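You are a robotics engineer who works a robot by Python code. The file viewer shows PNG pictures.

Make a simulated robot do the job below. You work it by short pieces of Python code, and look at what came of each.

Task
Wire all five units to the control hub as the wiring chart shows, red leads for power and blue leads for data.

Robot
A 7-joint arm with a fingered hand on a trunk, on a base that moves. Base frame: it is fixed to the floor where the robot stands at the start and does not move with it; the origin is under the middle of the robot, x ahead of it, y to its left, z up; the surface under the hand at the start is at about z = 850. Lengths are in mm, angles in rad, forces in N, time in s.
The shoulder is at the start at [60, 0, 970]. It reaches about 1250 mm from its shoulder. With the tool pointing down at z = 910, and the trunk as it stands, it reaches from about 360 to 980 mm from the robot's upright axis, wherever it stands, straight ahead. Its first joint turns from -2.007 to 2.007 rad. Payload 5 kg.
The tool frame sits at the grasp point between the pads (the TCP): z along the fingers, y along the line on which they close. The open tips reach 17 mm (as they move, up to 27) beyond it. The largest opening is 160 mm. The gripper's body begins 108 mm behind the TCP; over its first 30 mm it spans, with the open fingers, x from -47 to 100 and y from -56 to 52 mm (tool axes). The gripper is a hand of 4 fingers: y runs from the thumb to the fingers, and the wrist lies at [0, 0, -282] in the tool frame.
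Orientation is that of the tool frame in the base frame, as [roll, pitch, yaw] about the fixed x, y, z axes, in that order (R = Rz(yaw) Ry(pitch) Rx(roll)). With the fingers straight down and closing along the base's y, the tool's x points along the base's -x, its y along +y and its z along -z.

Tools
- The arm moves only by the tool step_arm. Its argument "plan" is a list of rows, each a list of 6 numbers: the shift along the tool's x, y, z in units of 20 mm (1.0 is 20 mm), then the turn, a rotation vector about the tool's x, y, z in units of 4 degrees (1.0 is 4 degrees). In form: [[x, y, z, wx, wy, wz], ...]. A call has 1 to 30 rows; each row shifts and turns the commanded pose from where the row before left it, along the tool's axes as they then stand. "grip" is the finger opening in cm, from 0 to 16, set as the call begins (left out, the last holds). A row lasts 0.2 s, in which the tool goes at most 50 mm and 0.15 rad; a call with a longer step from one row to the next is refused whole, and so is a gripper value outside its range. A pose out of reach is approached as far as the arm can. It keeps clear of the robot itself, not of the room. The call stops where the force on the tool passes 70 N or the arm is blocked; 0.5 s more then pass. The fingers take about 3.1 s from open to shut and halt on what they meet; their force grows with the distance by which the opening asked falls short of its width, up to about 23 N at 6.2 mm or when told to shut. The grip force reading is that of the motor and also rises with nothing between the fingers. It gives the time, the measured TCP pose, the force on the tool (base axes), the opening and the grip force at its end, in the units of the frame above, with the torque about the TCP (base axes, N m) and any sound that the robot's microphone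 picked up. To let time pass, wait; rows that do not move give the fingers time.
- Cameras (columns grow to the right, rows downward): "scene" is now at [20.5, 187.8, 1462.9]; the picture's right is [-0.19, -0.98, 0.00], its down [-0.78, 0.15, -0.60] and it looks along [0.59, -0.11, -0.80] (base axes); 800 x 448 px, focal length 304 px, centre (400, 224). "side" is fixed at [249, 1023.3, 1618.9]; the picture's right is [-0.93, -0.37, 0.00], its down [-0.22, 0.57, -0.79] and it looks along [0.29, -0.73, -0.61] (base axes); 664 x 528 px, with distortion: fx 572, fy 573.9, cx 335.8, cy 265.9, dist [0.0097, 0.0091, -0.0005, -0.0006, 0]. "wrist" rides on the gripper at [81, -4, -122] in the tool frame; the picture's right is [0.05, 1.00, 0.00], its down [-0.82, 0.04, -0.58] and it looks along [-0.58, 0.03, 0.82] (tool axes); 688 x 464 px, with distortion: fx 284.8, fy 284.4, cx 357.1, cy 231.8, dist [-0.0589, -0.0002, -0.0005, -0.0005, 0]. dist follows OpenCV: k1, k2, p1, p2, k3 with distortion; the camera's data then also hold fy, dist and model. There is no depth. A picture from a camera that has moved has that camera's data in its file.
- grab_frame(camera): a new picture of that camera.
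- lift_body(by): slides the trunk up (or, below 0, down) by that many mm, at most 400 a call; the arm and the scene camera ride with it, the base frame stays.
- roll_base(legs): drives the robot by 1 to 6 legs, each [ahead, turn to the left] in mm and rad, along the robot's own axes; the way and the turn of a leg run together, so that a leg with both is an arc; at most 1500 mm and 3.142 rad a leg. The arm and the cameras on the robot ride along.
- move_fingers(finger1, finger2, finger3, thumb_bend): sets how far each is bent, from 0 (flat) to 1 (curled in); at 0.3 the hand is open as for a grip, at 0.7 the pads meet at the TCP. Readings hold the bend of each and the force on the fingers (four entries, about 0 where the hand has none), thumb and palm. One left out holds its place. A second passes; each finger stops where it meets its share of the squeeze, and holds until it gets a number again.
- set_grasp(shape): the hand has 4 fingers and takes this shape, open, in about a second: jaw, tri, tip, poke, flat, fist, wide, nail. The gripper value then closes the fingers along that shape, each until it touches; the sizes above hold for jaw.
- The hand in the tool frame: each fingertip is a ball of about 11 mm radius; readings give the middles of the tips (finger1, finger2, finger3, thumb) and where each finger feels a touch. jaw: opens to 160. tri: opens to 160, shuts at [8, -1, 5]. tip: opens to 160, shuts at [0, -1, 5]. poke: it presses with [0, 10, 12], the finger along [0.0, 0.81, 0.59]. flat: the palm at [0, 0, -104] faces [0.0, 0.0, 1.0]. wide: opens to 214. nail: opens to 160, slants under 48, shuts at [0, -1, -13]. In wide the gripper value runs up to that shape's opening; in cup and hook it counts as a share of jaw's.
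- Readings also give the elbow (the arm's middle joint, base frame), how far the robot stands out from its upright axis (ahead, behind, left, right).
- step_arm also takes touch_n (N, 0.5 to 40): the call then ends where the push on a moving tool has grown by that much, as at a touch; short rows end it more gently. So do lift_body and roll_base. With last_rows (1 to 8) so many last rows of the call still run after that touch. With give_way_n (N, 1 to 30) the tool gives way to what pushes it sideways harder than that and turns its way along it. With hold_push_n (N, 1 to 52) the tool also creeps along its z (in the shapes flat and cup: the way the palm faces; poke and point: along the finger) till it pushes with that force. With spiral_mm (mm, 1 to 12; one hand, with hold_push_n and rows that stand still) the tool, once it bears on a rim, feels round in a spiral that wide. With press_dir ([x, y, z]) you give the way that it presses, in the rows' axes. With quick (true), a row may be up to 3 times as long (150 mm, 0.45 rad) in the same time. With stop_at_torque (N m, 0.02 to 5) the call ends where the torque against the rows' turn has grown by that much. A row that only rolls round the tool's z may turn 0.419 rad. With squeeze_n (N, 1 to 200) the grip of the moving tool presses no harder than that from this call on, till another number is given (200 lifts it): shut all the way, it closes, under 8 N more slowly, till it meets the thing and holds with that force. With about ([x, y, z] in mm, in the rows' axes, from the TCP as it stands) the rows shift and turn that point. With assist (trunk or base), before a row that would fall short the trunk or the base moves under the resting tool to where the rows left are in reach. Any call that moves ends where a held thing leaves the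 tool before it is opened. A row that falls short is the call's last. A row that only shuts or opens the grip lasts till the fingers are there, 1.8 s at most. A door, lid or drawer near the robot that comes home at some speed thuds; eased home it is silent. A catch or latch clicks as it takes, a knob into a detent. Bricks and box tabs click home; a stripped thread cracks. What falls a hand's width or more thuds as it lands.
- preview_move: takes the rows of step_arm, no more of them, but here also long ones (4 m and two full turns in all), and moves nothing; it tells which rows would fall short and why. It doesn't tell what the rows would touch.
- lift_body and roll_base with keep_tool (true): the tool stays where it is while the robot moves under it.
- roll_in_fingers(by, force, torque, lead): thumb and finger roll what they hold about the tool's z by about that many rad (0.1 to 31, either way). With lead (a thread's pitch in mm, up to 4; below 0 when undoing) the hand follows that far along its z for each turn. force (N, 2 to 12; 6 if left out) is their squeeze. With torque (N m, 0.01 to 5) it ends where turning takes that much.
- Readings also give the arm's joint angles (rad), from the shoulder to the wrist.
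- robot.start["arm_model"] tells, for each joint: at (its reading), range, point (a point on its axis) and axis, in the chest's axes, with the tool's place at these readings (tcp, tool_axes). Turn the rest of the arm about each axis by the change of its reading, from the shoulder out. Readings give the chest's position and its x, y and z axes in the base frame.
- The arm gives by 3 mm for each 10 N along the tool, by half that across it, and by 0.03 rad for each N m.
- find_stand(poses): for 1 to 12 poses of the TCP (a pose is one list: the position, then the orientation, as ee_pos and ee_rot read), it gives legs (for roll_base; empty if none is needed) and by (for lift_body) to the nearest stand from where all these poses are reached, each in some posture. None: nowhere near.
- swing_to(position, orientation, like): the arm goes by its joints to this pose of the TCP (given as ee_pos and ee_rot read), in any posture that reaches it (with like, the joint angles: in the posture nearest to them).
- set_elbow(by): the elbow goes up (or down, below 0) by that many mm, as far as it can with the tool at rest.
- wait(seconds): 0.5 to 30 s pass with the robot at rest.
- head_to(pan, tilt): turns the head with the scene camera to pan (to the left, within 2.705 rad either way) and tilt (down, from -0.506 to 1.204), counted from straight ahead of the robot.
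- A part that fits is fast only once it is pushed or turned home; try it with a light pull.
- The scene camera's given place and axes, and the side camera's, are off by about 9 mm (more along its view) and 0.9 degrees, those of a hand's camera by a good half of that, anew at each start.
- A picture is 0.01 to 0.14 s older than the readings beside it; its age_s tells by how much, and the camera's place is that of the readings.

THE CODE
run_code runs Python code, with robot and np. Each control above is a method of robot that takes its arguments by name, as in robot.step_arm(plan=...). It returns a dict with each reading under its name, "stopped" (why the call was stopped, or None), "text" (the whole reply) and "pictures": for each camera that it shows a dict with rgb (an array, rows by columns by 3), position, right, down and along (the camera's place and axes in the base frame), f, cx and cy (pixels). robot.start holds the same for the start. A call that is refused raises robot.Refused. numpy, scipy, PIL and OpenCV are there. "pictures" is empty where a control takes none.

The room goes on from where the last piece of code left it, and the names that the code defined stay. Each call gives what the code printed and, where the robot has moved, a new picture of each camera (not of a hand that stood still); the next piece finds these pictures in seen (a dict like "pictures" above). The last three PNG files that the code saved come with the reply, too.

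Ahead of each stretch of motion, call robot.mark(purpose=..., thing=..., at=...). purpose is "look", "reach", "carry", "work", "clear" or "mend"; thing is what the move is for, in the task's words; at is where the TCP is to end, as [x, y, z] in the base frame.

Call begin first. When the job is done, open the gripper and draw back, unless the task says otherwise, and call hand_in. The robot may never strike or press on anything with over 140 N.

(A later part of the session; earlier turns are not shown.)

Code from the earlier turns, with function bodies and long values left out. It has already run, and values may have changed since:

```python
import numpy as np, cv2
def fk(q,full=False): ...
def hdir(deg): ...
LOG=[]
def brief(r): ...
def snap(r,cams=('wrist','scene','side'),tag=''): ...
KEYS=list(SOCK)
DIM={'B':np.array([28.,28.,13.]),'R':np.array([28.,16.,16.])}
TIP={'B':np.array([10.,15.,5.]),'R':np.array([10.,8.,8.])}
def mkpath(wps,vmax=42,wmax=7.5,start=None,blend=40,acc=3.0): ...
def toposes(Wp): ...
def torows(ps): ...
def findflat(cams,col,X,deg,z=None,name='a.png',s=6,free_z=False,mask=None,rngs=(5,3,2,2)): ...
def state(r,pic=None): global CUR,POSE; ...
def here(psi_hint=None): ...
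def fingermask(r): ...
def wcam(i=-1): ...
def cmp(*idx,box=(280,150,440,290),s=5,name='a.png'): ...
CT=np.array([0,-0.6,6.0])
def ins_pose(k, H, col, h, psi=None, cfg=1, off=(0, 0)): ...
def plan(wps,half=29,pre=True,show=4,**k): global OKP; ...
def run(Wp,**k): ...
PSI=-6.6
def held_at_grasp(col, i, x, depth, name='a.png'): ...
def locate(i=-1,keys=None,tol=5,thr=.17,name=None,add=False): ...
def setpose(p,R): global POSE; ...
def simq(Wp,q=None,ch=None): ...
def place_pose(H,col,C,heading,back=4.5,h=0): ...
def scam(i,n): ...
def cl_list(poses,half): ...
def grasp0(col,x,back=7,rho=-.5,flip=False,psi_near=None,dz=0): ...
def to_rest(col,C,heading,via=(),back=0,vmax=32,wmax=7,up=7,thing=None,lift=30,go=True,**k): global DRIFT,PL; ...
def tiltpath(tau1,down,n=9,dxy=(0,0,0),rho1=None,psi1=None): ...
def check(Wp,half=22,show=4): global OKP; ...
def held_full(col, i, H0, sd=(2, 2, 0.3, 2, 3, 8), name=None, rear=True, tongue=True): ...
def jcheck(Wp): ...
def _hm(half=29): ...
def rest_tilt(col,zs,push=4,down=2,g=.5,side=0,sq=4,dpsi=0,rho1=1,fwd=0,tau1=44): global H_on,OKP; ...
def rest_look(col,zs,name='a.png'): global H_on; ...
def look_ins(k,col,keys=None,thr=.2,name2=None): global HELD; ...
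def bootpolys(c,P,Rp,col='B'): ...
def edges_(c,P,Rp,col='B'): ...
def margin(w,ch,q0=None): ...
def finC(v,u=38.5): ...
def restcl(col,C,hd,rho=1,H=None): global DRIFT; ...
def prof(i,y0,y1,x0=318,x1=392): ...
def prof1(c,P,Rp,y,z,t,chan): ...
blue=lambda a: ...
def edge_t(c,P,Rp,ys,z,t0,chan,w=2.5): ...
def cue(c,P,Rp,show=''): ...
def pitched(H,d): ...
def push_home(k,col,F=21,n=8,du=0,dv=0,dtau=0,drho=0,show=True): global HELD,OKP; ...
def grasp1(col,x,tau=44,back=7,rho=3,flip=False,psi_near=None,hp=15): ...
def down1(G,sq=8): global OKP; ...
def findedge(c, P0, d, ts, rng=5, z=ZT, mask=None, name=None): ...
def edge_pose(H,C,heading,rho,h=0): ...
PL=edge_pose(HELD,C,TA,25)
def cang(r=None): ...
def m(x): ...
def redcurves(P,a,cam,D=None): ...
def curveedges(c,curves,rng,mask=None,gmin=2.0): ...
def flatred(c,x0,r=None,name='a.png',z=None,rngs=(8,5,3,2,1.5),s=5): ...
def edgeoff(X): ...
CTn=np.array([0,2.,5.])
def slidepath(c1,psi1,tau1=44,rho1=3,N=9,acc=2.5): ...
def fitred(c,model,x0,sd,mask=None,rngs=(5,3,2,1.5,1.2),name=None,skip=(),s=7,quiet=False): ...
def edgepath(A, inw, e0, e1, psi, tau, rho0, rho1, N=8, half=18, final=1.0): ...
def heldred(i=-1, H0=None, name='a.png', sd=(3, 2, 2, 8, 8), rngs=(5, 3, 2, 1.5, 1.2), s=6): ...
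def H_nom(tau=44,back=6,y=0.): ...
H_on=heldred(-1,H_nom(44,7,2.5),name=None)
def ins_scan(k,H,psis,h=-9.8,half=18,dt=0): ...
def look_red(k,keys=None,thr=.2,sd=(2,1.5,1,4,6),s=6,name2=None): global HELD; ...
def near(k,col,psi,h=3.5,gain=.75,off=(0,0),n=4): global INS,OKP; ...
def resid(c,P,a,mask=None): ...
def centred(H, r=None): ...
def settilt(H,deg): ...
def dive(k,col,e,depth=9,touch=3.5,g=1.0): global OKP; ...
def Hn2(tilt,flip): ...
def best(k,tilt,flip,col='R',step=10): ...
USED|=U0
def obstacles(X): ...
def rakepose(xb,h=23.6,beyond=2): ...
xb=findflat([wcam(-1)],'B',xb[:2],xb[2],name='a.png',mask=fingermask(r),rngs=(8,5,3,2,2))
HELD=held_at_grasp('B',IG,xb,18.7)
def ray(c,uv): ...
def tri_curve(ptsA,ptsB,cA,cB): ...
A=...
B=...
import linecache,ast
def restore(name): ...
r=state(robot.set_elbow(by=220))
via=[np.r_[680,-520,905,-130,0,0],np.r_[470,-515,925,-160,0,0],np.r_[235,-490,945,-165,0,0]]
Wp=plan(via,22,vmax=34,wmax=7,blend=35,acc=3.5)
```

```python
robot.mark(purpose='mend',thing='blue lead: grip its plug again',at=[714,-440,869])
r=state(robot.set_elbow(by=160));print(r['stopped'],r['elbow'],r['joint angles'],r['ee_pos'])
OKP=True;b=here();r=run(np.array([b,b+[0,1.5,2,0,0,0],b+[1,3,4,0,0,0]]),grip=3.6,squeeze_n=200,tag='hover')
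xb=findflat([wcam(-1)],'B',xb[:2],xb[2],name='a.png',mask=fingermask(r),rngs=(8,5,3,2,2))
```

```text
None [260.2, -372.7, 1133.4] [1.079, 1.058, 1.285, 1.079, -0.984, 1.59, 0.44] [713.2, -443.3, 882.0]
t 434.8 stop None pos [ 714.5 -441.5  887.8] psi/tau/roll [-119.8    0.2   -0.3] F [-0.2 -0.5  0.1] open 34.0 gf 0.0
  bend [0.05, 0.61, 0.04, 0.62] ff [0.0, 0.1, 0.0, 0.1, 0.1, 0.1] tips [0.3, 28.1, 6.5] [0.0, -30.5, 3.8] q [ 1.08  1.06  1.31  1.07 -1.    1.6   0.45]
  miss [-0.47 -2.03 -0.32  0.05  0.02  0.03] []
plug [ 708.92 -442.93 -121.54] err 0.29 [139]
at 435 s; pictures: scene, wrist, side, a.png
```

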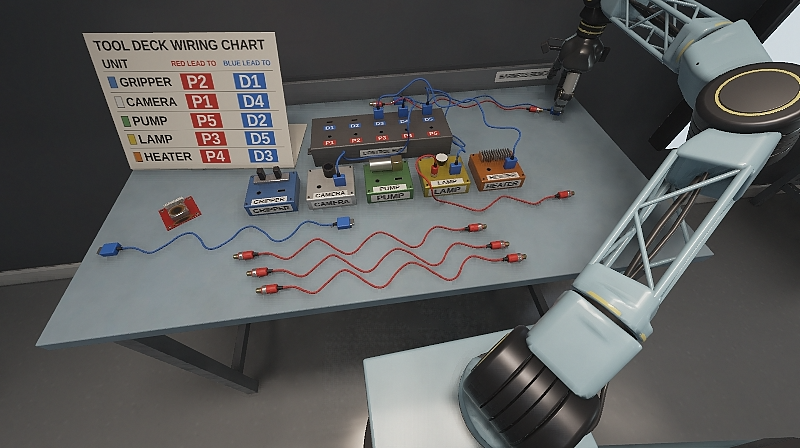

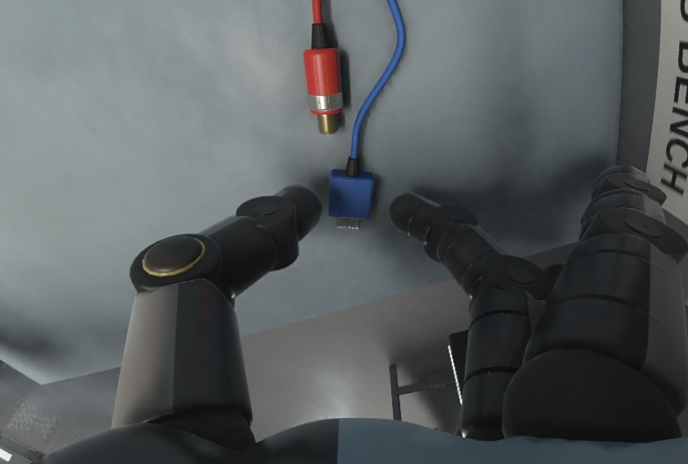

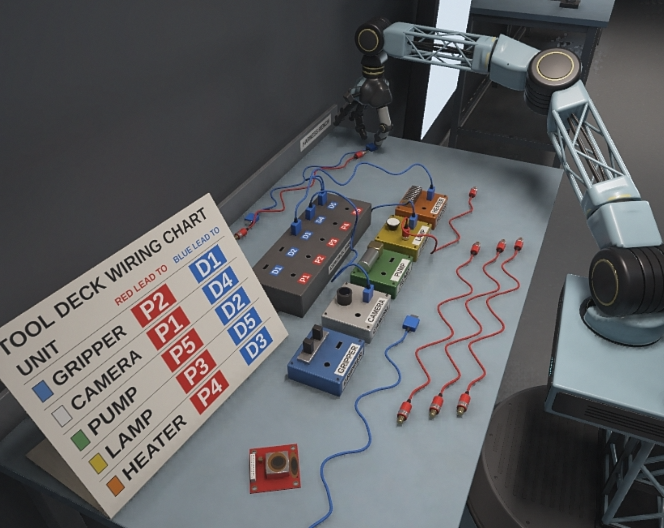

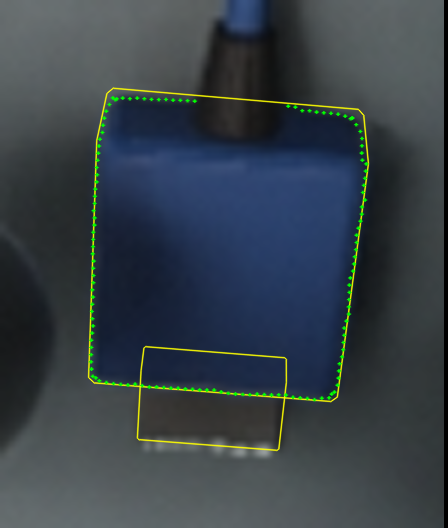

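```python
xb[:2]+=.4*hdir(xb[2])[:2]
G=grasp0('B',xb,back=6,flip=True,rho=0);h=here();OKP=True
r=run(mkpath([G+[0,0,11,0,0,0],G+[0,0,3,0,0,0]],vmax=9,blend=5,acc=2),pics=False,quiet=True)
r=run(np.array([G+[0,0,3-k*1.2,0,0,0] for k in range(8)]),pics=False,touch_n=2.5,quiet=True);print(r.get('touch'),here()-G)
r=state(robot.step_arm(plan=[[0]*6]*3,grip=0,squeeze_n=5.5,hold_push_n=4));cang()
snap(r,cams=('wrist',),tag='pinched');IG=len(LOG)-1;HELD=held_at_grasp('B',IG,xb,18.6,name=None)
robot.mark(purpose='carry',thing='blue lead',at=[515,-125,925])
b=here();r=run(np.array([b+[0,0,z,0,0,0] for z in(0,4,11,19,25,28)]),tag='lifted');cang()
cmp(-2,-1,box=(300,150,410,270),s=5)
```

```text
[None, None, None, [2.9, -34.1, 18.8]] [ 0.15  0.96 -0.02 -0.21 -0.11  0.2 ]
contact [([-0.8, -7.5, -0.2], 6.3), ([0.4, 4.0, 7.7], 62.6)] ff [0.0, 5.3, 0.0, 0.0, 9.6, 0.0] F [0.2, 0.8, 5.5] z 869.6 gap 44.4
held [-6.74 -1.93 12.31] axis [-1.  0.  0.] w [ 0.  1. -0.] err 0.44 91 pose-depth 18.3
t 440.9 stop None pos [ 712.  -437.5  893.7] psi/tau/roll [-119.7   -0.3    0.3] F [0.  0.  0.2] open 22.0 gf 5.8
  bend [0.25, 0.65, 0.25, 0.64] ff [0.1, 4.7, 0.0, 0.0, 4.6, 0.0] tips [0.4, 20.6, 6.4] [0.2, -23.8, 4.0] q [ 1.08  1.04  1.29  1.1  -0.98  1.59  0.45]
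  miss [ 0.75 -0.94 -2.87  0.02 -0.01  0.29] []
contact [([-0.4, -8.4, 0.1], 2.8), ([-0.1, 9.4, 2.3], 13.8)] ff [0.1, 4.7, 0.0, 0.0, 4.6, 0.0] F [0.0, 0.0, 0.2] z 893.7 gap 44.4
at 441 s; pictures: scene, wrist, side, a.png
```

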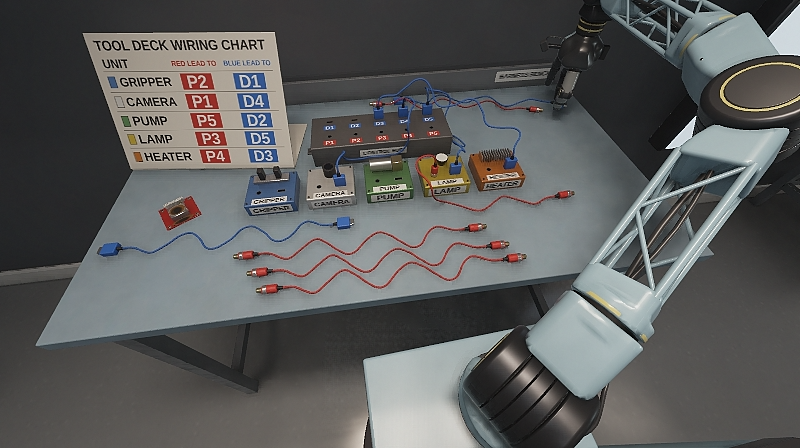

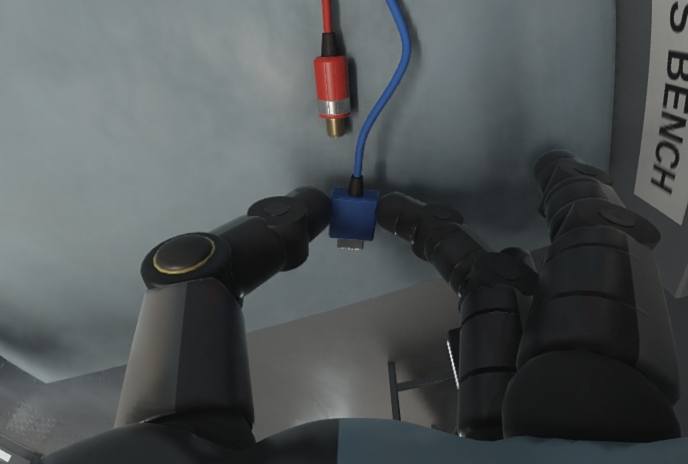

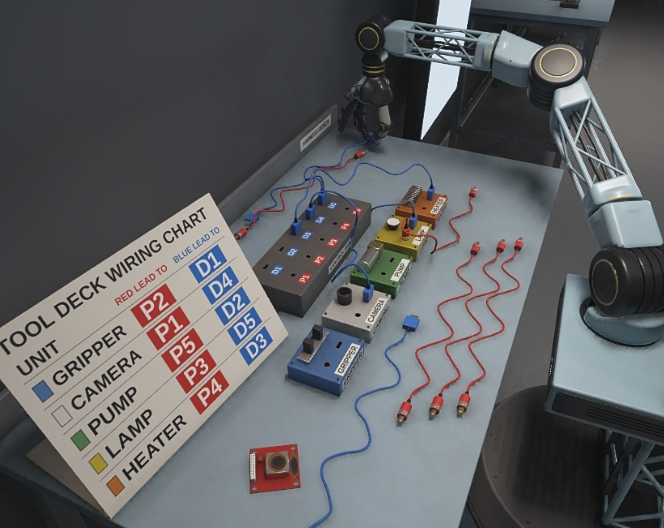

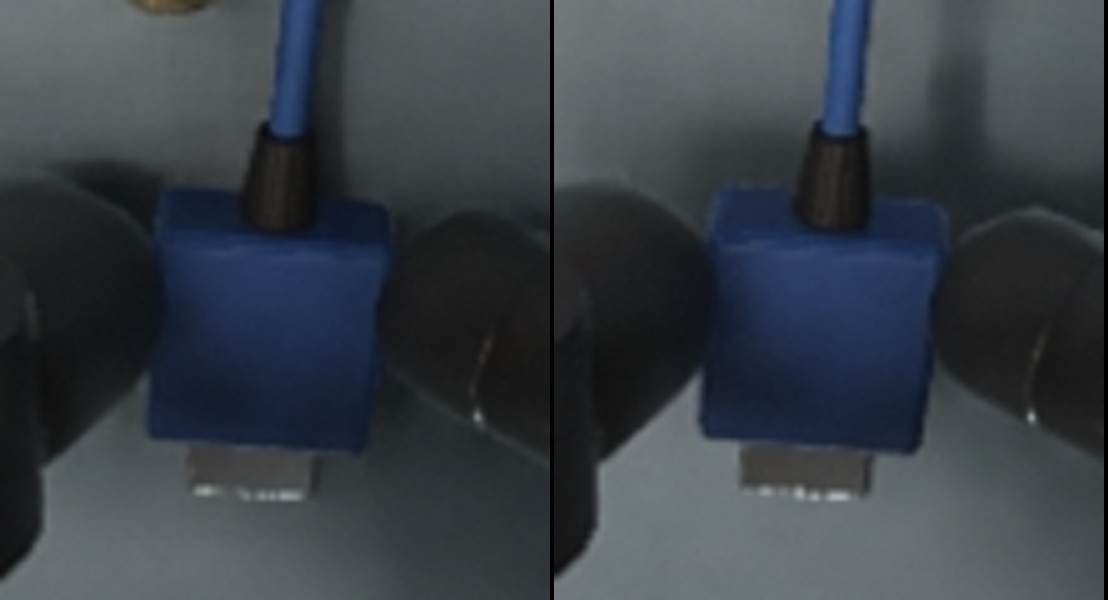

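```python
C=finC(-3);print(restcl('B',C,268))
r=to_rest('B',C,268,via=[np.r_[610,-340,990,-110,0,0],np.r_[520,-175,1012,-95,0,0]],thing='blue lead of the pump',lift=10,vmax=34);cang()
p,R,c=locate(-1,None,thr=.15);setpose(p,R);HELD=held_full('B',-1,HELD,sd=(.7,2,2,4,3,8),tongue=False,name='a.png')
PL0=PL.copy();PL=place_pose(HELD,'B',C,268,0);print(PL-PL0,here()-PL)
```

```text
[(-1.3, 'feat h', 'thumb'), (1.2, 'hub', 'f1d'), (8.6, 'unit h', 'nail'), (15.4, 'plug lP', 'cam')]
place [ 517.07 -127.82  923.5   -92.11   -0.12   -0.03] [(np.float64(-2.2), 'feat h', 'thumb'), (np.float64(-1.5), 'hub', 'f1'), (np.float64(7.3), 'unit h', 'nail'), (np.float64(14.4), 'plug lP', 'cam')]
clear: feat h/thumb 11.0@17, feat h/f2 11.4@17, feat h/nail 14.0@17, hub/f1d 21.3@17
17 rows; every row is in reach
t 444.7 stop None pos [ 515.7 -129.7  932.4] psi/tau/roll [-92.1   0.2  -0.3] F [-0.2 -0.7  0.2] open 21.9 gf 6.0
  bend [0.25, 0.65, 0.25, 0.64] ff [0.1, 4.6, 0.0, 0.0, 4.6, 0.0] tips [0.4, 20.6, 6.4] [0.2, -23.8, 4.0] q [ 1.43  0.76  1.73  1.97 -0.76  1.39  0.55]
  miss [-2.3  -1.57  2.6   0.11  0.24 -0.26] []
[None, [0.8, 12.7, 6.4], None, [-0.1, -14.3, 5.5]]
contact [([0.4, -7.9, 0.0], 2.9), ([-0.3, 9.5, 1.5], 9.1)] ff [0.1, 4.6, 0.0, 0.0, 4.6, 0.0] F [-0.2, -0.7, 0.2] z 932.4 gap 44.4
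locate [ 2.02  0.56  0.37 -0.7   1.6   0.14] {'hP': (np.float64(0.03), [0.0, 0.0])}
full [ 0.92  0.08  0.68  2.09 -1.79  3.71  0.31] held [-7.19 -1.81 12.1 ] axis [-1.   -0.03  0.07] w [-0.03  1.   -0.04] 80 0 err 0.12
[ 0.12  1.27 -0.78  1.72 -3.68 -2.13] [-0.15 -3.56 10.44 -1.56  3.89  1.96]
at 445 s; pictures: scene, wrist, side, a.png
```

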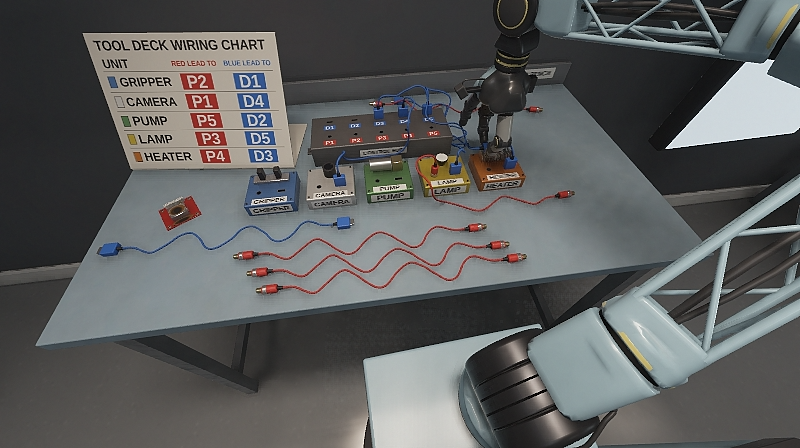

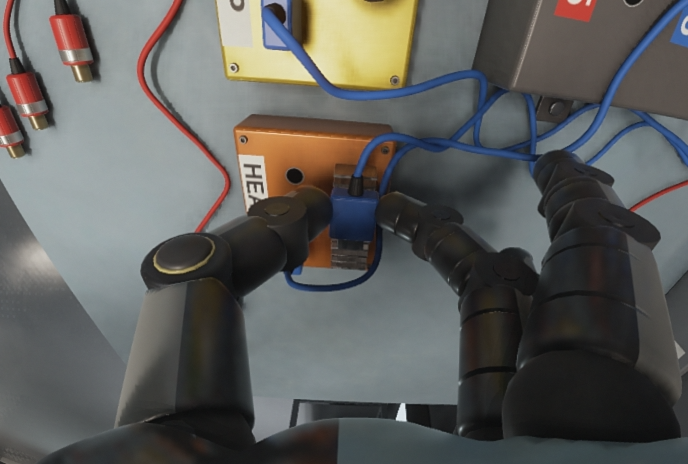

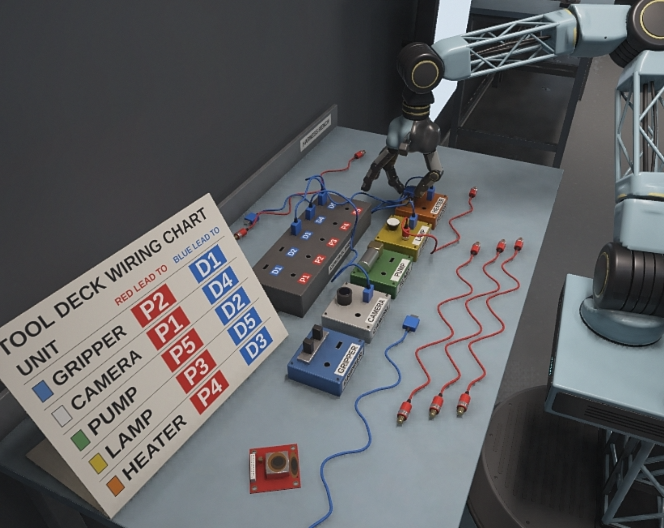

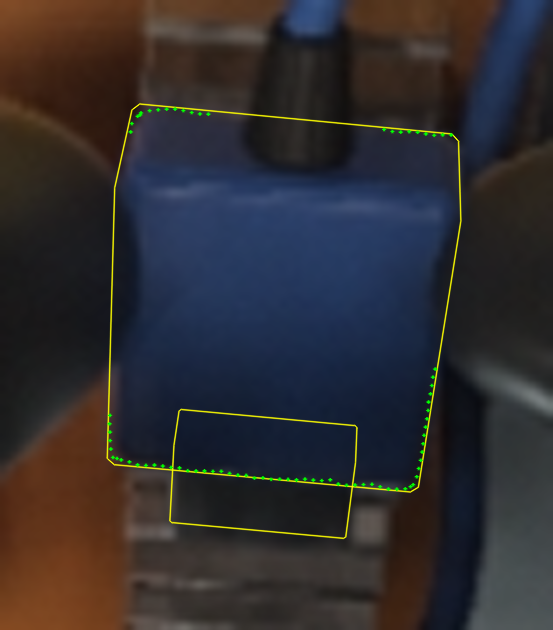

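```python
PL=PL0.copy();PL[:2]=here()[:2]+[.2,0];PL[2]-=.3
hp=rest_tilt('B',904.9,push=4,down=2,g=.5,side=0,dpsi=-4,rho1=.5);cang()
```

```text
contact True dz -0.6 dxy [-2.29  0.1 ]
t 449.5 stop None pos [ 515.2 -127.3  916. ] psi/tau/roll [-94.9 -34.    0.6] F [0.8 0.  1.3] open 22.1 gf 4.0
  bend [0.18, 0.65, 0.19, 0.64] ff [0.0, 3.0, 0.1, 0.0, 3.0, 0.1] tips [-0.1, 20.0, 6.6] [0.3, -22.9, 3.5] q [ 1.08  0.52  1.45  2.06 -1.03  1.51  0.86]
  miss [-0.23 -0.48  1.38  1.11  9.96  0.06] []
[None, [0.0, 11.7, 5.2], None, [0.5, -13.7, 4.3]]
locate [ 1.16  0.98  0.42 -0.94  1.06 -0.01] {'hP': (np.float64(0.06), [0.0, 0.0])}
full [ 0.01 -1.47  0.12  0.63 -1.87 -1.4  -0.01] held [-6.35 -2.3  10.25] axis [-0.84 -0.03  0.54] w [-0.03  1.    0.02] 57 0 err 0.09
pinch height 6.6 plug ypr [-96.74  -1.39   0.65] tips [array([-7.9, 22.1, -0.3]), array([ -8.6, -20.9,   2.1])] lowest -0.2
contact [([0.1, -8.3, -1.4], 9.6), ([0.2, 9.2, 0.8], 5.1)] ff [0.0, 3.0, 0.1, 0.0, 3.0, 0.1] F [0.8, 0.0, 1.3] z 916.0 gap 42.9
at 449 s; pictures: scene, wrist, side, a.png
```

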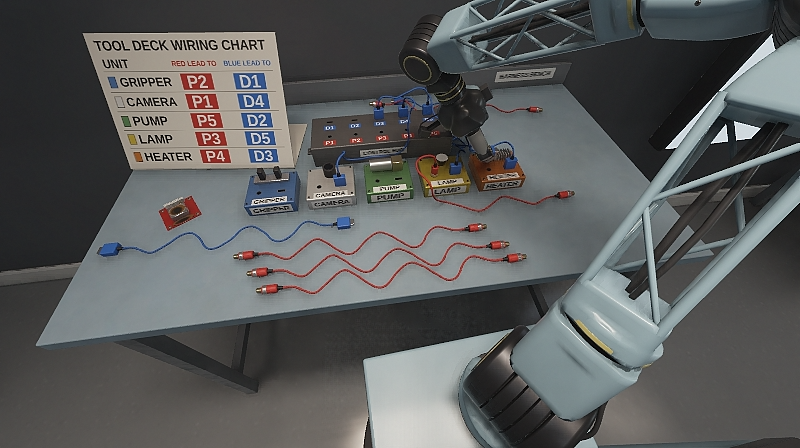

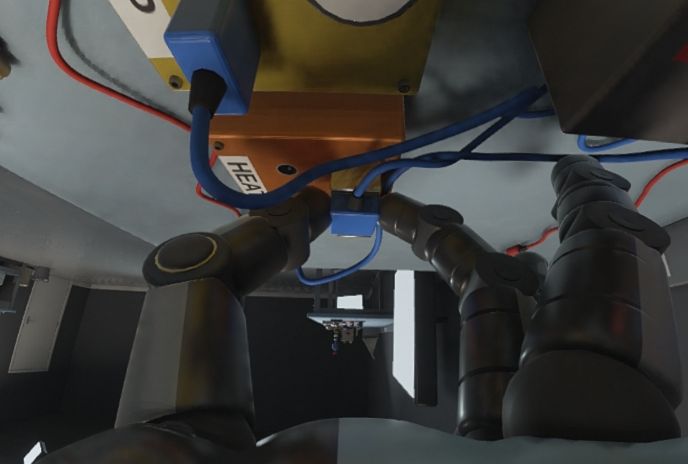

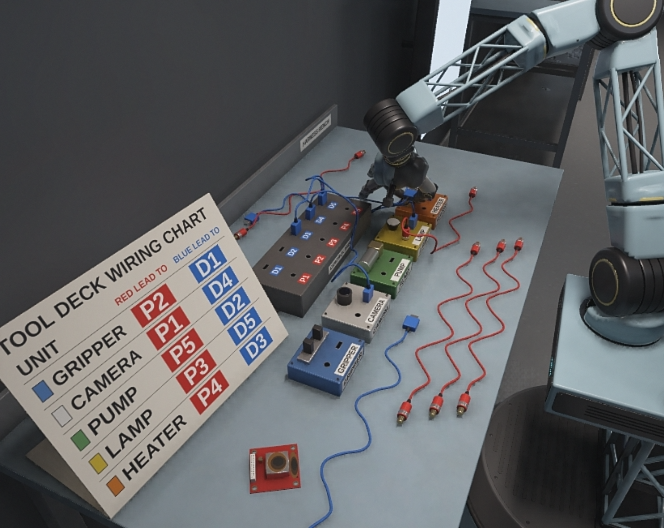

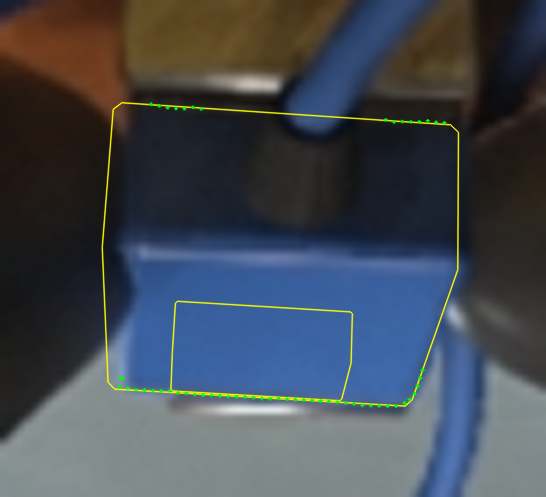

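```python
print(CUR['text'][-400:])
T=tiltpath(-46,.3,n=5);check(T,22);jcheck(T)
if OKP:
    r=run(T,pics=False);snap(r,cams=('wrist',),tag='tilted');hp=rest_look('B',904.9);cang()
```

```text
rm would meet the robot's body; short by 1.0 mm and 0.07 rad)
joints allow a turn about the tool's z of: [0.0, -2.094]
trunk travel left (down, up): [-256.0, 734.0]
robot x, y, heading: [-43.0, 0.1, -0.009]
stands out: [681.0, 310.0, 350.0, 350.0]
chest position: [-43.2, -1.7, 901.8]
chest axes: [[1.0, -0.0095, -0.0001], [0.0095, 1.0, -0.0001], [0.0001, 0.0001, 1.0]]
head pan, tilt: [-0.19, 0.925]
[(np.float64(-1.1), 'feat h', 'thumb'), (np.float64(4.7), 'hub', 'f1'), (np.float64(8.6), 'unit h', 'nail'), (np.float64(15.7), 'plug lP', 'cam')]
would fall short: row 3 (row 3: the arm would meet the robot's body; short by 1.0 mm and 0.052 rad; another posture of the arm reaches the last pose; with assist the robot looks for a place from which the rows are in reach)
joint margins [0.87 0.83 1.12 0.49 1.73 0.38 2.04] j2min 0.52 ikerr 0.000 end [ 0.89  0.52  1.3   2.08 -1.13  1.63  0.96]
at 449 s; pictures: scene, wrist, side
```

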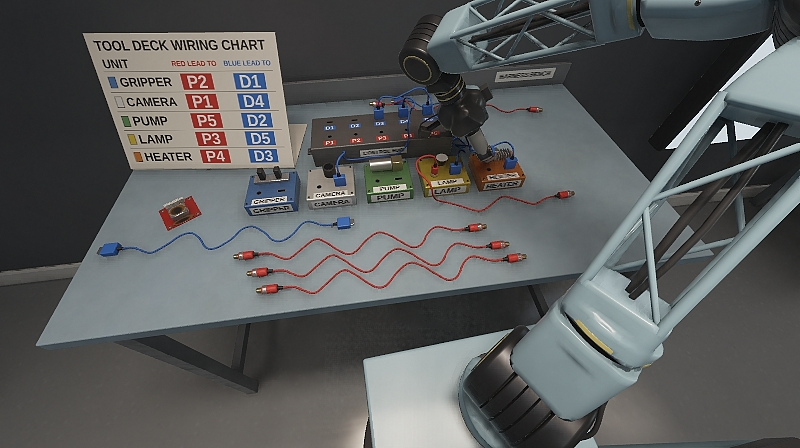

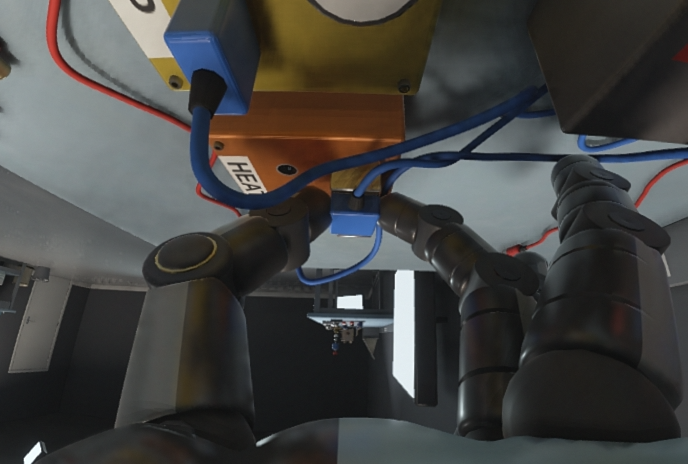

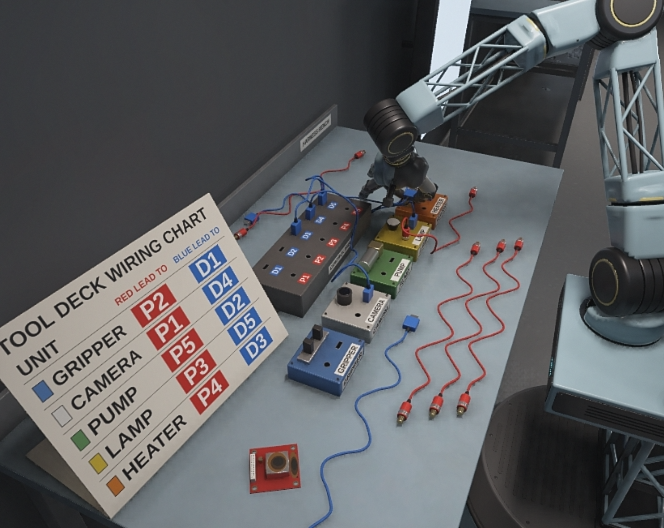

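```python
print(CUR['elbow']);P_=POSE;q=np.array(CUR['joint angles']);ch=np.array(CUR['chest position'])
x_,R_,pts,axs=fk(q,True);print(np.round(pts+ch))
r=state(robot.set_elbow(by=120));print(r['stopped'],r['elbow'],r['joint angles'],r['ee_pos'],r['text'][:200]);cang()
snap(r,cams=('wrist',),tag='elbow');p,R,c=locate(-1,None,thr=.15);setpose(p,R);print(here(),(p+R@CT)[2]-904.9)
T=tiltpath(-46,.3,n=5);check(T,22);jcheck(T)
if OKP:
    r=run(T,pics=False);snap(r,cams=('wrist',),tag='tilted');hp=rest_look('B',904.9);cang()
```

```text
[168.3, -205.6, 1331.9]
[[  17.   -2.  802.]
 [  17.   -2.  902.]
 [  52.  -68. 1032.]
 [ 174. -206. 1332.]
 [ 306. -135. 1295.]
 [ 526.   34. 1150.]
 [ 524.   -5. 1092.]]
None [168.3, -205.6, 1331.9] [1.08, 0.524, 1.452, 2.063, -1.03, 1.513, 0.853] [515.2, -127.3, 916.0] time_s: 449.9
ee_pos: [515.2, -127.3, 916.0]
ee_rot: [3.129, 0.594, 1.479]
force: [-0.6, -0.5, 0.6]
ft_torque: [-0.01, -0.01, 0.04]
opening: 22.1
grasp_force: 4.0
shape: tip
bend: [0.18, 0.65, 0.19, 0
contact [([0.7, -8.2, -1.7], 12.6), ([0.2, 9.1, 1.2], 7.6)] ff [0.1, 3.1, 0.1, 0.0, 3.1, 0.1] F [-0.6, -0.5, 0.6] z 916.0 gap 42.9
locate [ 1.21  0.96  0.42 -0.93  1.09  0.  ] {'hP': (np.float64(0.07), [0.0, 0.0])}
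[ 516.82 -127.92  916.48  -94.96  -34.07    0.59] 6.605824427759671
[(np.float64(-1.2), 'feat h', 'thumb'), (np.float64(4.7), 'hub', 'f1'), (np.float64(8.6), 'unit h', 'nail'), (np.float64(15.7), 'plug lP', 'cam')]
would fall short: row 3 (row 3: the arm would meet the robot's body; short by 1.0 mm and 0.052 rad; another posture of the arm reaches the last pose; with assist the robot looks for a place from which the rows are in reach)
joint margins [0.87 0.83 1.12 0.49 1.73 0.37 2.04] j2min 0.52 ikerr 0.000 end [ 0.89  0.52  1.3   2.08 -1.13  1.63  0.96]
at 450 s; pictures: scene, wrist, side
```

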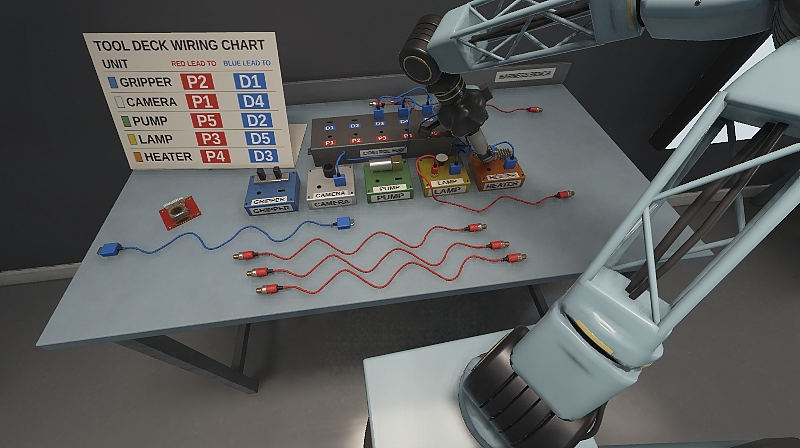

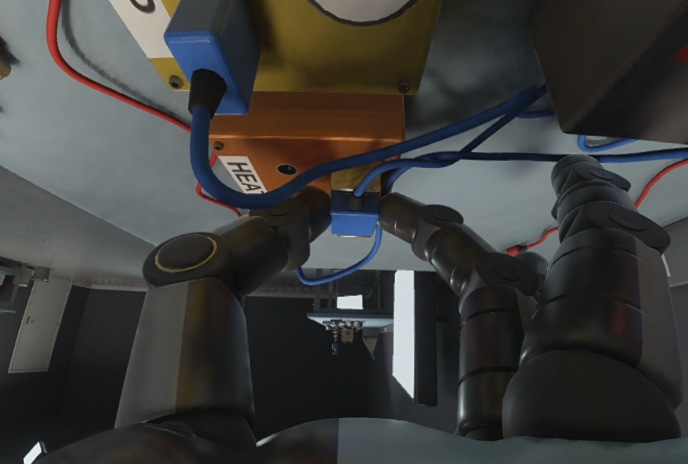

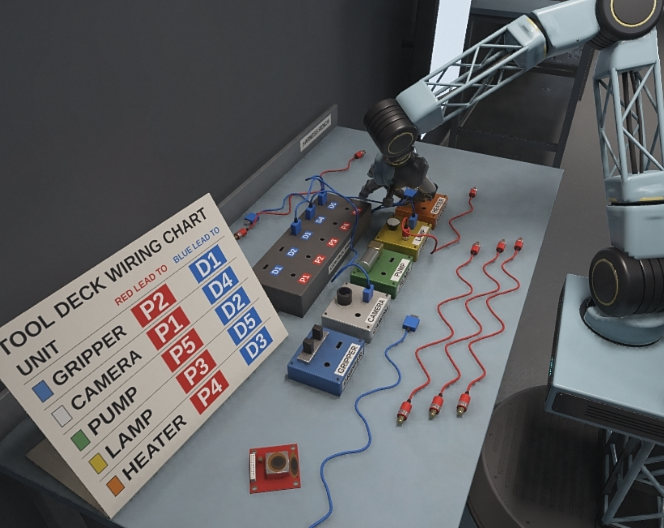

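```python
for dps in(-12,-6,6,12):
    T=tiltpath(-45,.3,n=6,psi1=here()[3]+dps);t=robot.preview_move(plan=torows(toposes(T)))['text'].split('\n')[0];Q,E=simq(T);print(dps,t[:110],np.round(Q[-1],2),[(float(a),b,c) for a,b,c in cl_list(toposes(T[-1:]),22)[:3]])
for dz in(30,):
    T=tiltpath(-45,-dz,n=6);t=robot.preview_move(plan=torows(toposes(T)))['text'].split('\n')[0];print('up',t[:200])
print([(l['tag'],l['r']['joint angles']) for l in LOG[:112] if l['tag']=='tilted'])
```

```text
-12 would fall short: row 2, 3, 4, 5 (row 2: the arm would meet the robot's body; short by 0.0 mm and 0.052 rad; a [ 0.83  0.56  1.22  1.98 -1.04  1.72  1.07] [(-1.8, 'feat h', 'thumb'), (8.8, 'unit h', 'nail'), (18.2, 'hub', 'f1')]
-6 every row is in reach [ 0.86  0.54  1.26  2.03 -1.08  1.67  1.01] [(-1.4, 'feat h', 'thumb'), (8.8, 'unit h', 'nail'), (12.2, 'hub', 'f1')]
6 every row is in reach [ 0.96  0.5   1.36  2.13 -1.17  1.57  0.89] [(-1.7, 'hub', 'f1'), (-1.2, 'feat h', 'thumb'), (8.6, 'plug lP', 'cam')]
12 would fall short: row 3, 4 (row 3: the arm would meet the robot's body; short by 1.0 mm and 0.052 rad; another [ 1.03  0.48  1.43  2.17 -1.21  1.51  0.83] [(-9.8, 'hub', 'f1'), (-1.3, 'feat h', 'thumb'), (7.4, 'plug lP', 'cam')]
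up would fall short: row 1, 2, 3, 4, 5, 6 (row 1: the arm would meet the robot's body; short by 4.0 mm and 0.017 rad; another posture of the arm reaches the last pose; with assist the robot looks for a p
[('tilted', [0.309, 0.606, -0.312, 1.223, 0.744, 1.871, -0.754]), ('tilted', [-0.478, 0.45, -0.059, 1.421, -0.705, 1.555, 0.602]), ('tilted', [-0.466, 0.452, -0.031, 1.435, -0.74, 1.555, 0.634]), ('tilted', [-0.209, 0.417, -0.185, 1.503, -0.682, 1.44, 0.384])]
at 450 s; pictures: scene, wrist, side
```

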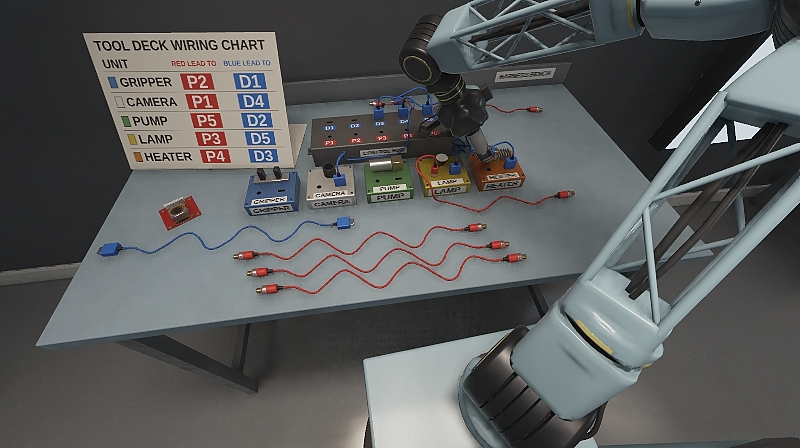

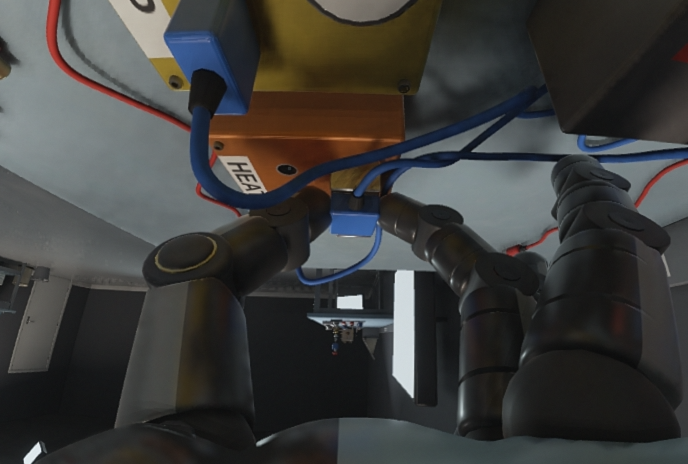

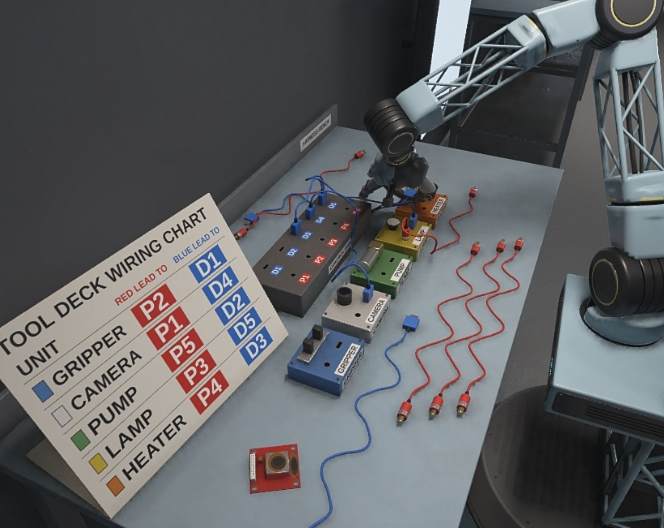

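```python
from PIL import Image
for cnm in ('scene','side','wrist'):
    g=robot.grab_frame(camera=cnm)['pictures'][cnm]
    im=Image.fromarray(g['rgb']);im=im.resize((im.width*2,im.height*2),Image.LANCZOS);im.save(cnm+'.png')
print(here(),PSI,CT,CTn,DIM,TIP,HELD,H_on,USED,KEYS)
brief(CUR)
```

```text
[ 516.82 -127.92  916.48  -94.96  -34.07    0.59] -96.13502825224114 [ 0.  -0.6  6. ] [0. 2. 5.] {'B': array([27.8, 25.9, 12.6]), 'R': array([28. , 15.8, 15.8])} {'B': array([ 9. , 15.4,  5. ]), 'R': array([9.8, 9.4, 9.4])} (array([-7.19, -1.81, 12.1 ]), array([[-1.  , -0.03, -0.07],
       [-0.03,  1.  , -0.04],
       [ 0.07, -0.04, -1.  ]])) (array([-6.35, -2.3 , 10.25]), array([[-0.84, -0.03, -0.54],
       [-0.03,  1.  , -0.  ],
       [ 0.54,  0.02, -0.84]])) {'lP', 'D3', 'cD', 'lD', 'D4', 'D5', 'hD'} ['D1', 'D2', 'D3', 'D4', 'D5', 'P1', 'P2', 'P3', 'P4', 'P5', 'gP', 'gD', 'cP', 'cD', 'pP', 'pD', 'lP', 'lD', 'hP', 'hD']
t 449.9 stop None pos [ 515.2 -127.3  916. ] psi/tau/roll [-94.9 -34.    0.6] F [-0.6 -0.5  0.6] open 22.1 gf 4.0
  bend [0.18, 0.65, 0.19, 0.64] ff [0.1, 3.1, 0.1, 0.0, 3.1, 0.1] tips [-0.1, 20.0, 6.6] [0.3, -22.9, 3.5] q [ 1.08  0.52  1.45  2.06 -1.03  1.51  0.85]
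at 450 s; pictures: scene.png, side.png, wrist.png
```

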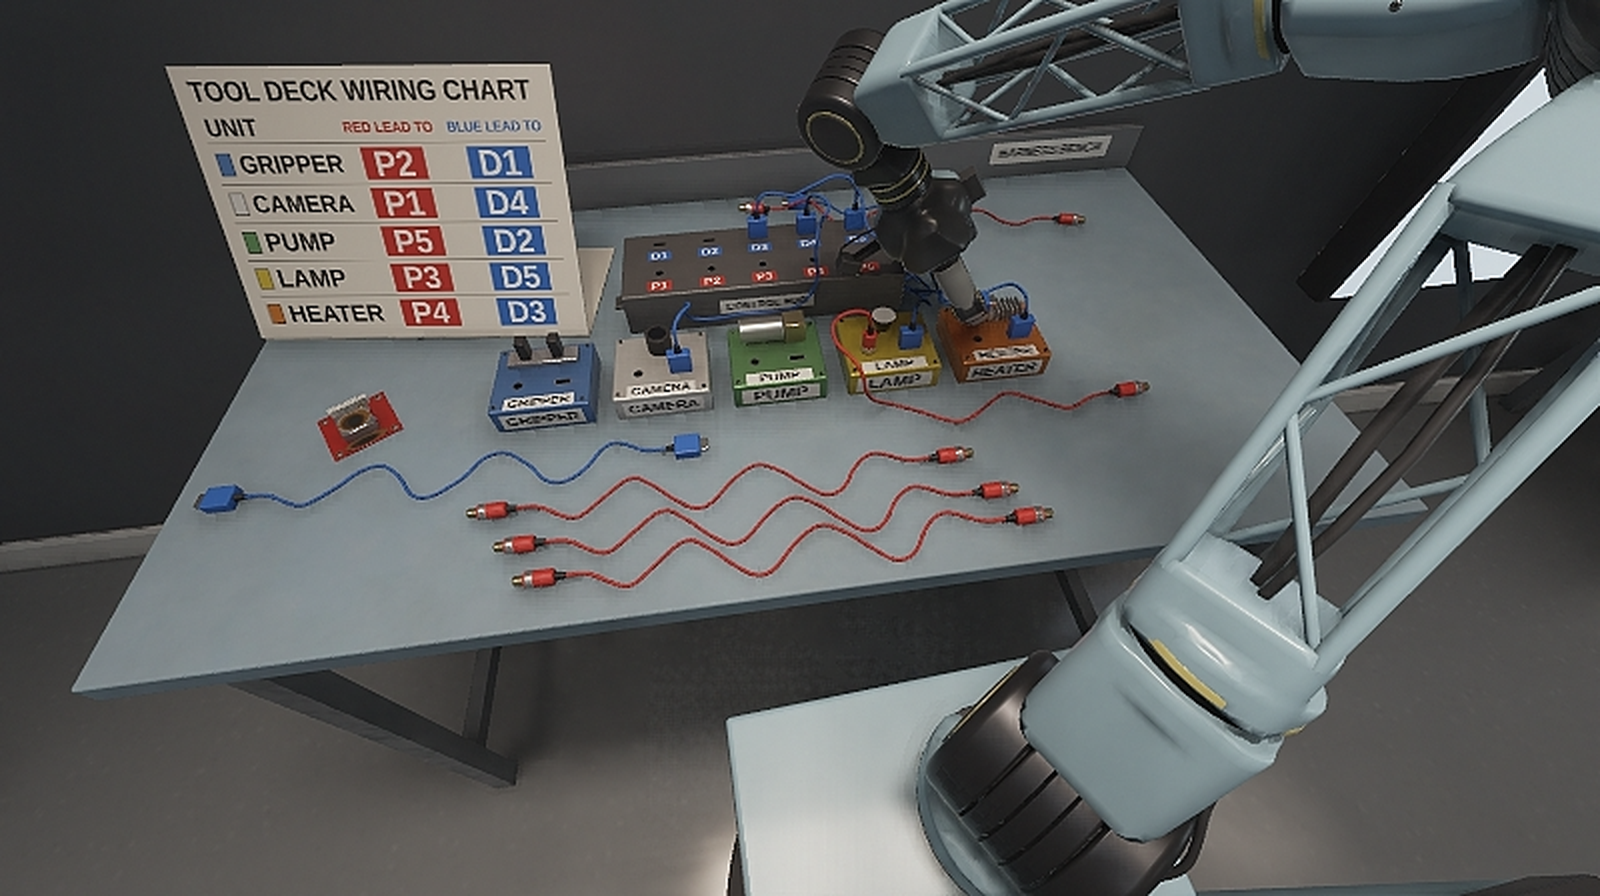

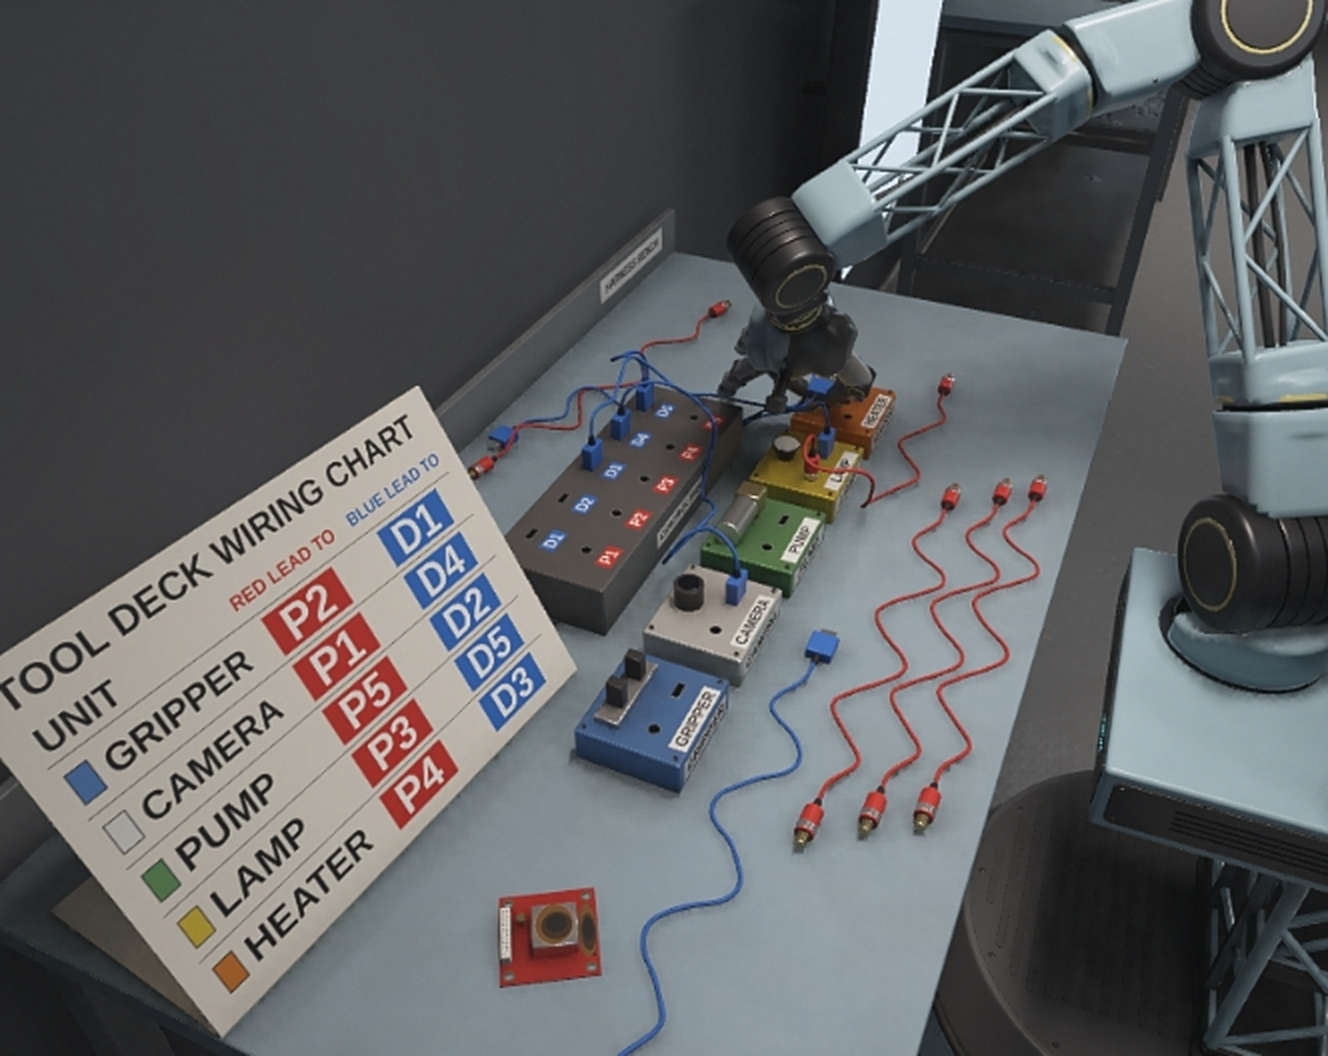

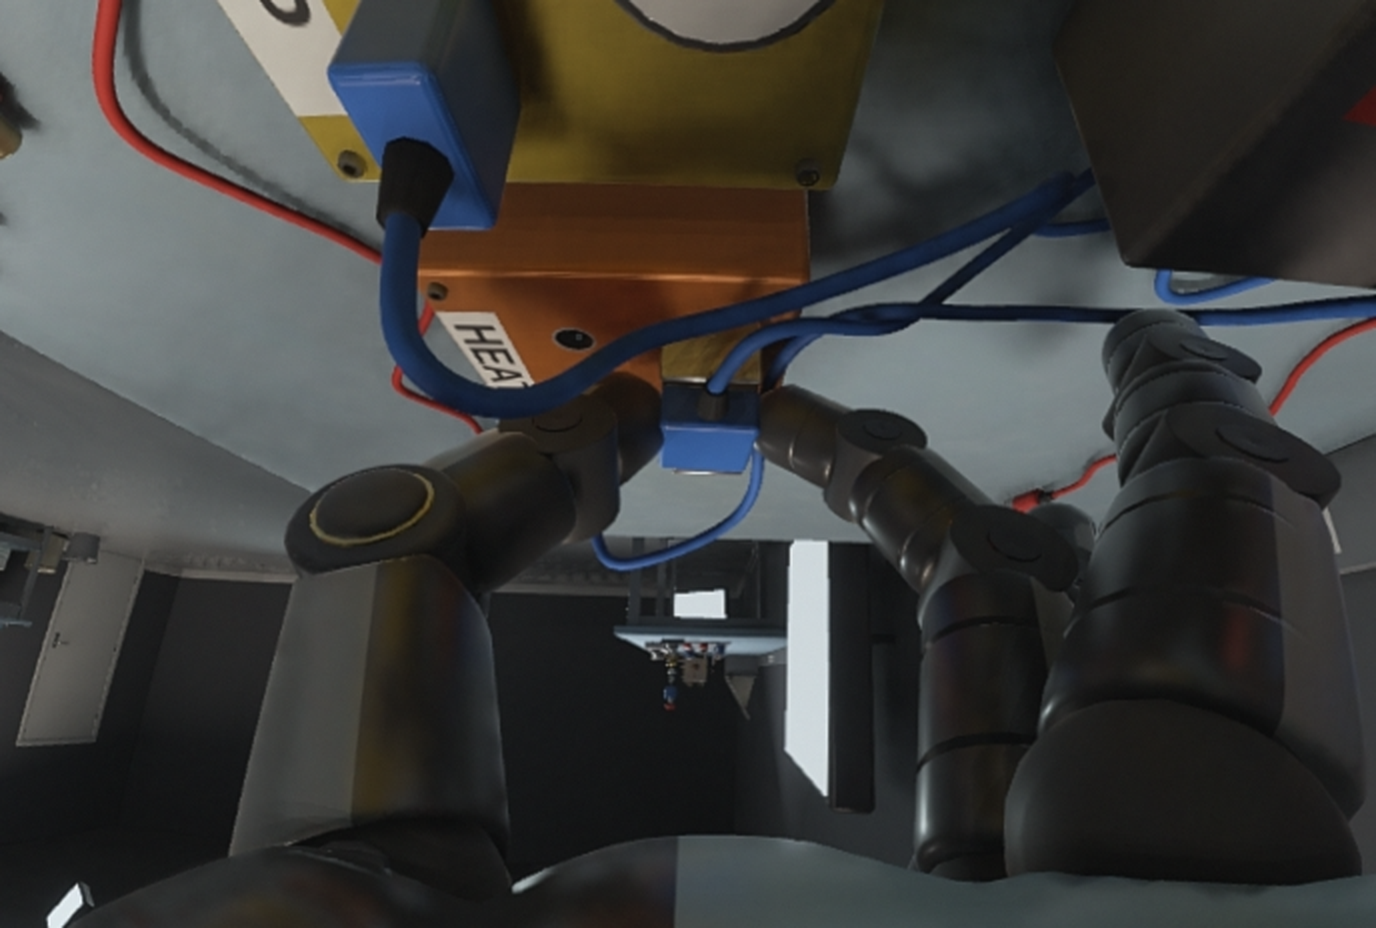

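```python
for t in (33,38,44):
    H=settilt(H_on,t)
    for ps in (-175,-185,-195,-205):
        I=ins_pose('pD',H,'B',-9,psi=ps);print(t,ps,np.round(I,0),[(float(a),b,c) for a,b,c in cl_list(toposes([I]),22)[:4]])
b=here()
check(np.array([b+[0,0,z,0,0,0] for z in(0,1,2,2.5,3,5,7)]))
```

```text
33 -175 [494.  92. 912.   5.  57.   2.] [(-3.4, 'plug cD', 'f3'), (0.1, 'unit c', 'f3'), (1.1, 'feat p', 'f2'), (7.8, 'unit p', 'nail')]
33 -185 [495.  92. 912.  -5.  57.   2.] [(-1.0, 'feat p', 'f2'), (0.1, 'unit c', 'f3'), (7.8, 'unit p', 'nail'), (8.2, 'lens', 'f3')]
33 -195 [495.  91. 912. -15.  57.   2.] [(-4.0, 'feat p', 'f2'), (0.1, 'unit c', 'f3'), (7.8, 'unit p', 'nail'), (8.9, 'hub', 'f3')]
33 -205 [495.  90. 912. -25.  57.   2.] [(-6.7, 'feat p', 'f2'), (2.8, 'hub', 'f3'), (7.3, 'unit c', 'f3'), (7.8, 'unit p', 'nail')]
38 -175 [494.  92. 913.   5.  52.   2.] [(-2.5, 'plug cD', 'f3'), (2.9, 'unit c', 'f3'), (3.8, 'feat p', 'f2'), (7.3, 'unit p', 'nail')]
38 -185 [494.  92. 913.  -5.  52.   2.] [(0.4, 'feat p', 'f2'), (2.9, 'unit c', 'f3'), (7.3, 'unit p', 'nail'), (8.2, 'lens', 'f3')]
38 -195 [494.  91. 913. -15.  52.   2.] [(-2.6, 'feat p', 'f2'), (2.9, 'unit c', 'f3'), (7.3, 'unit p', 'nail'), (15.3, 'hub', 'f3')]
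38 -205 [495.  90. 913. -25.  52.   2.] [(-5.5, 'feat p', 'f2'), (6.9, 'hub', 'f3'), (7.3, 'unit p', 'nail'), (9.7, 'unit c', 'f3')]
44 -175 [494.  92. 913.   5.  46.   2.] [(-1.9, 'plug cD', 'f3'), (6.4, 'unit c', 'f3'), (6.8, 'feat p', 'thumb'), (6.9, 'unit p', 'nail')]
44 -185 [494.  92. 913.  -5.  46.   2.] [(2.1, 'feat p', 'f2'), (6.4, 'unit c', 'f3'), (6.9, 'unit p', 'nail'), (8.2, 'lens', 'f3')]
44 -195 [494.  91. 913. -15.  46.   2.] [(-1.6, 'feat p', 'f2'), (6.4, 'unit c', 'f3'), (6.9, 'unit p', 'nail'), (19.6, 'plug lP', 'thumb')]
44 -205 [494.  90. 913. -25.  46.   2.] [(-4.1, 'feat p', 'f2'), (6.9, 'unit p', 'nail'), (10.9, 'hub', 'f3'), (12.7, 'unit c', 'f3')]
[(np.float64(-0.1), 'feat h', 'thumb'), (np.float64(9.5), 'unit h', 'nail'), (np.float64(14.3), 'hub', 'f1'), (np.float64(25.6), 'plug hD', 'nail')]
every row is in reach
at 450 s; pictures: scene, wrist, side
```

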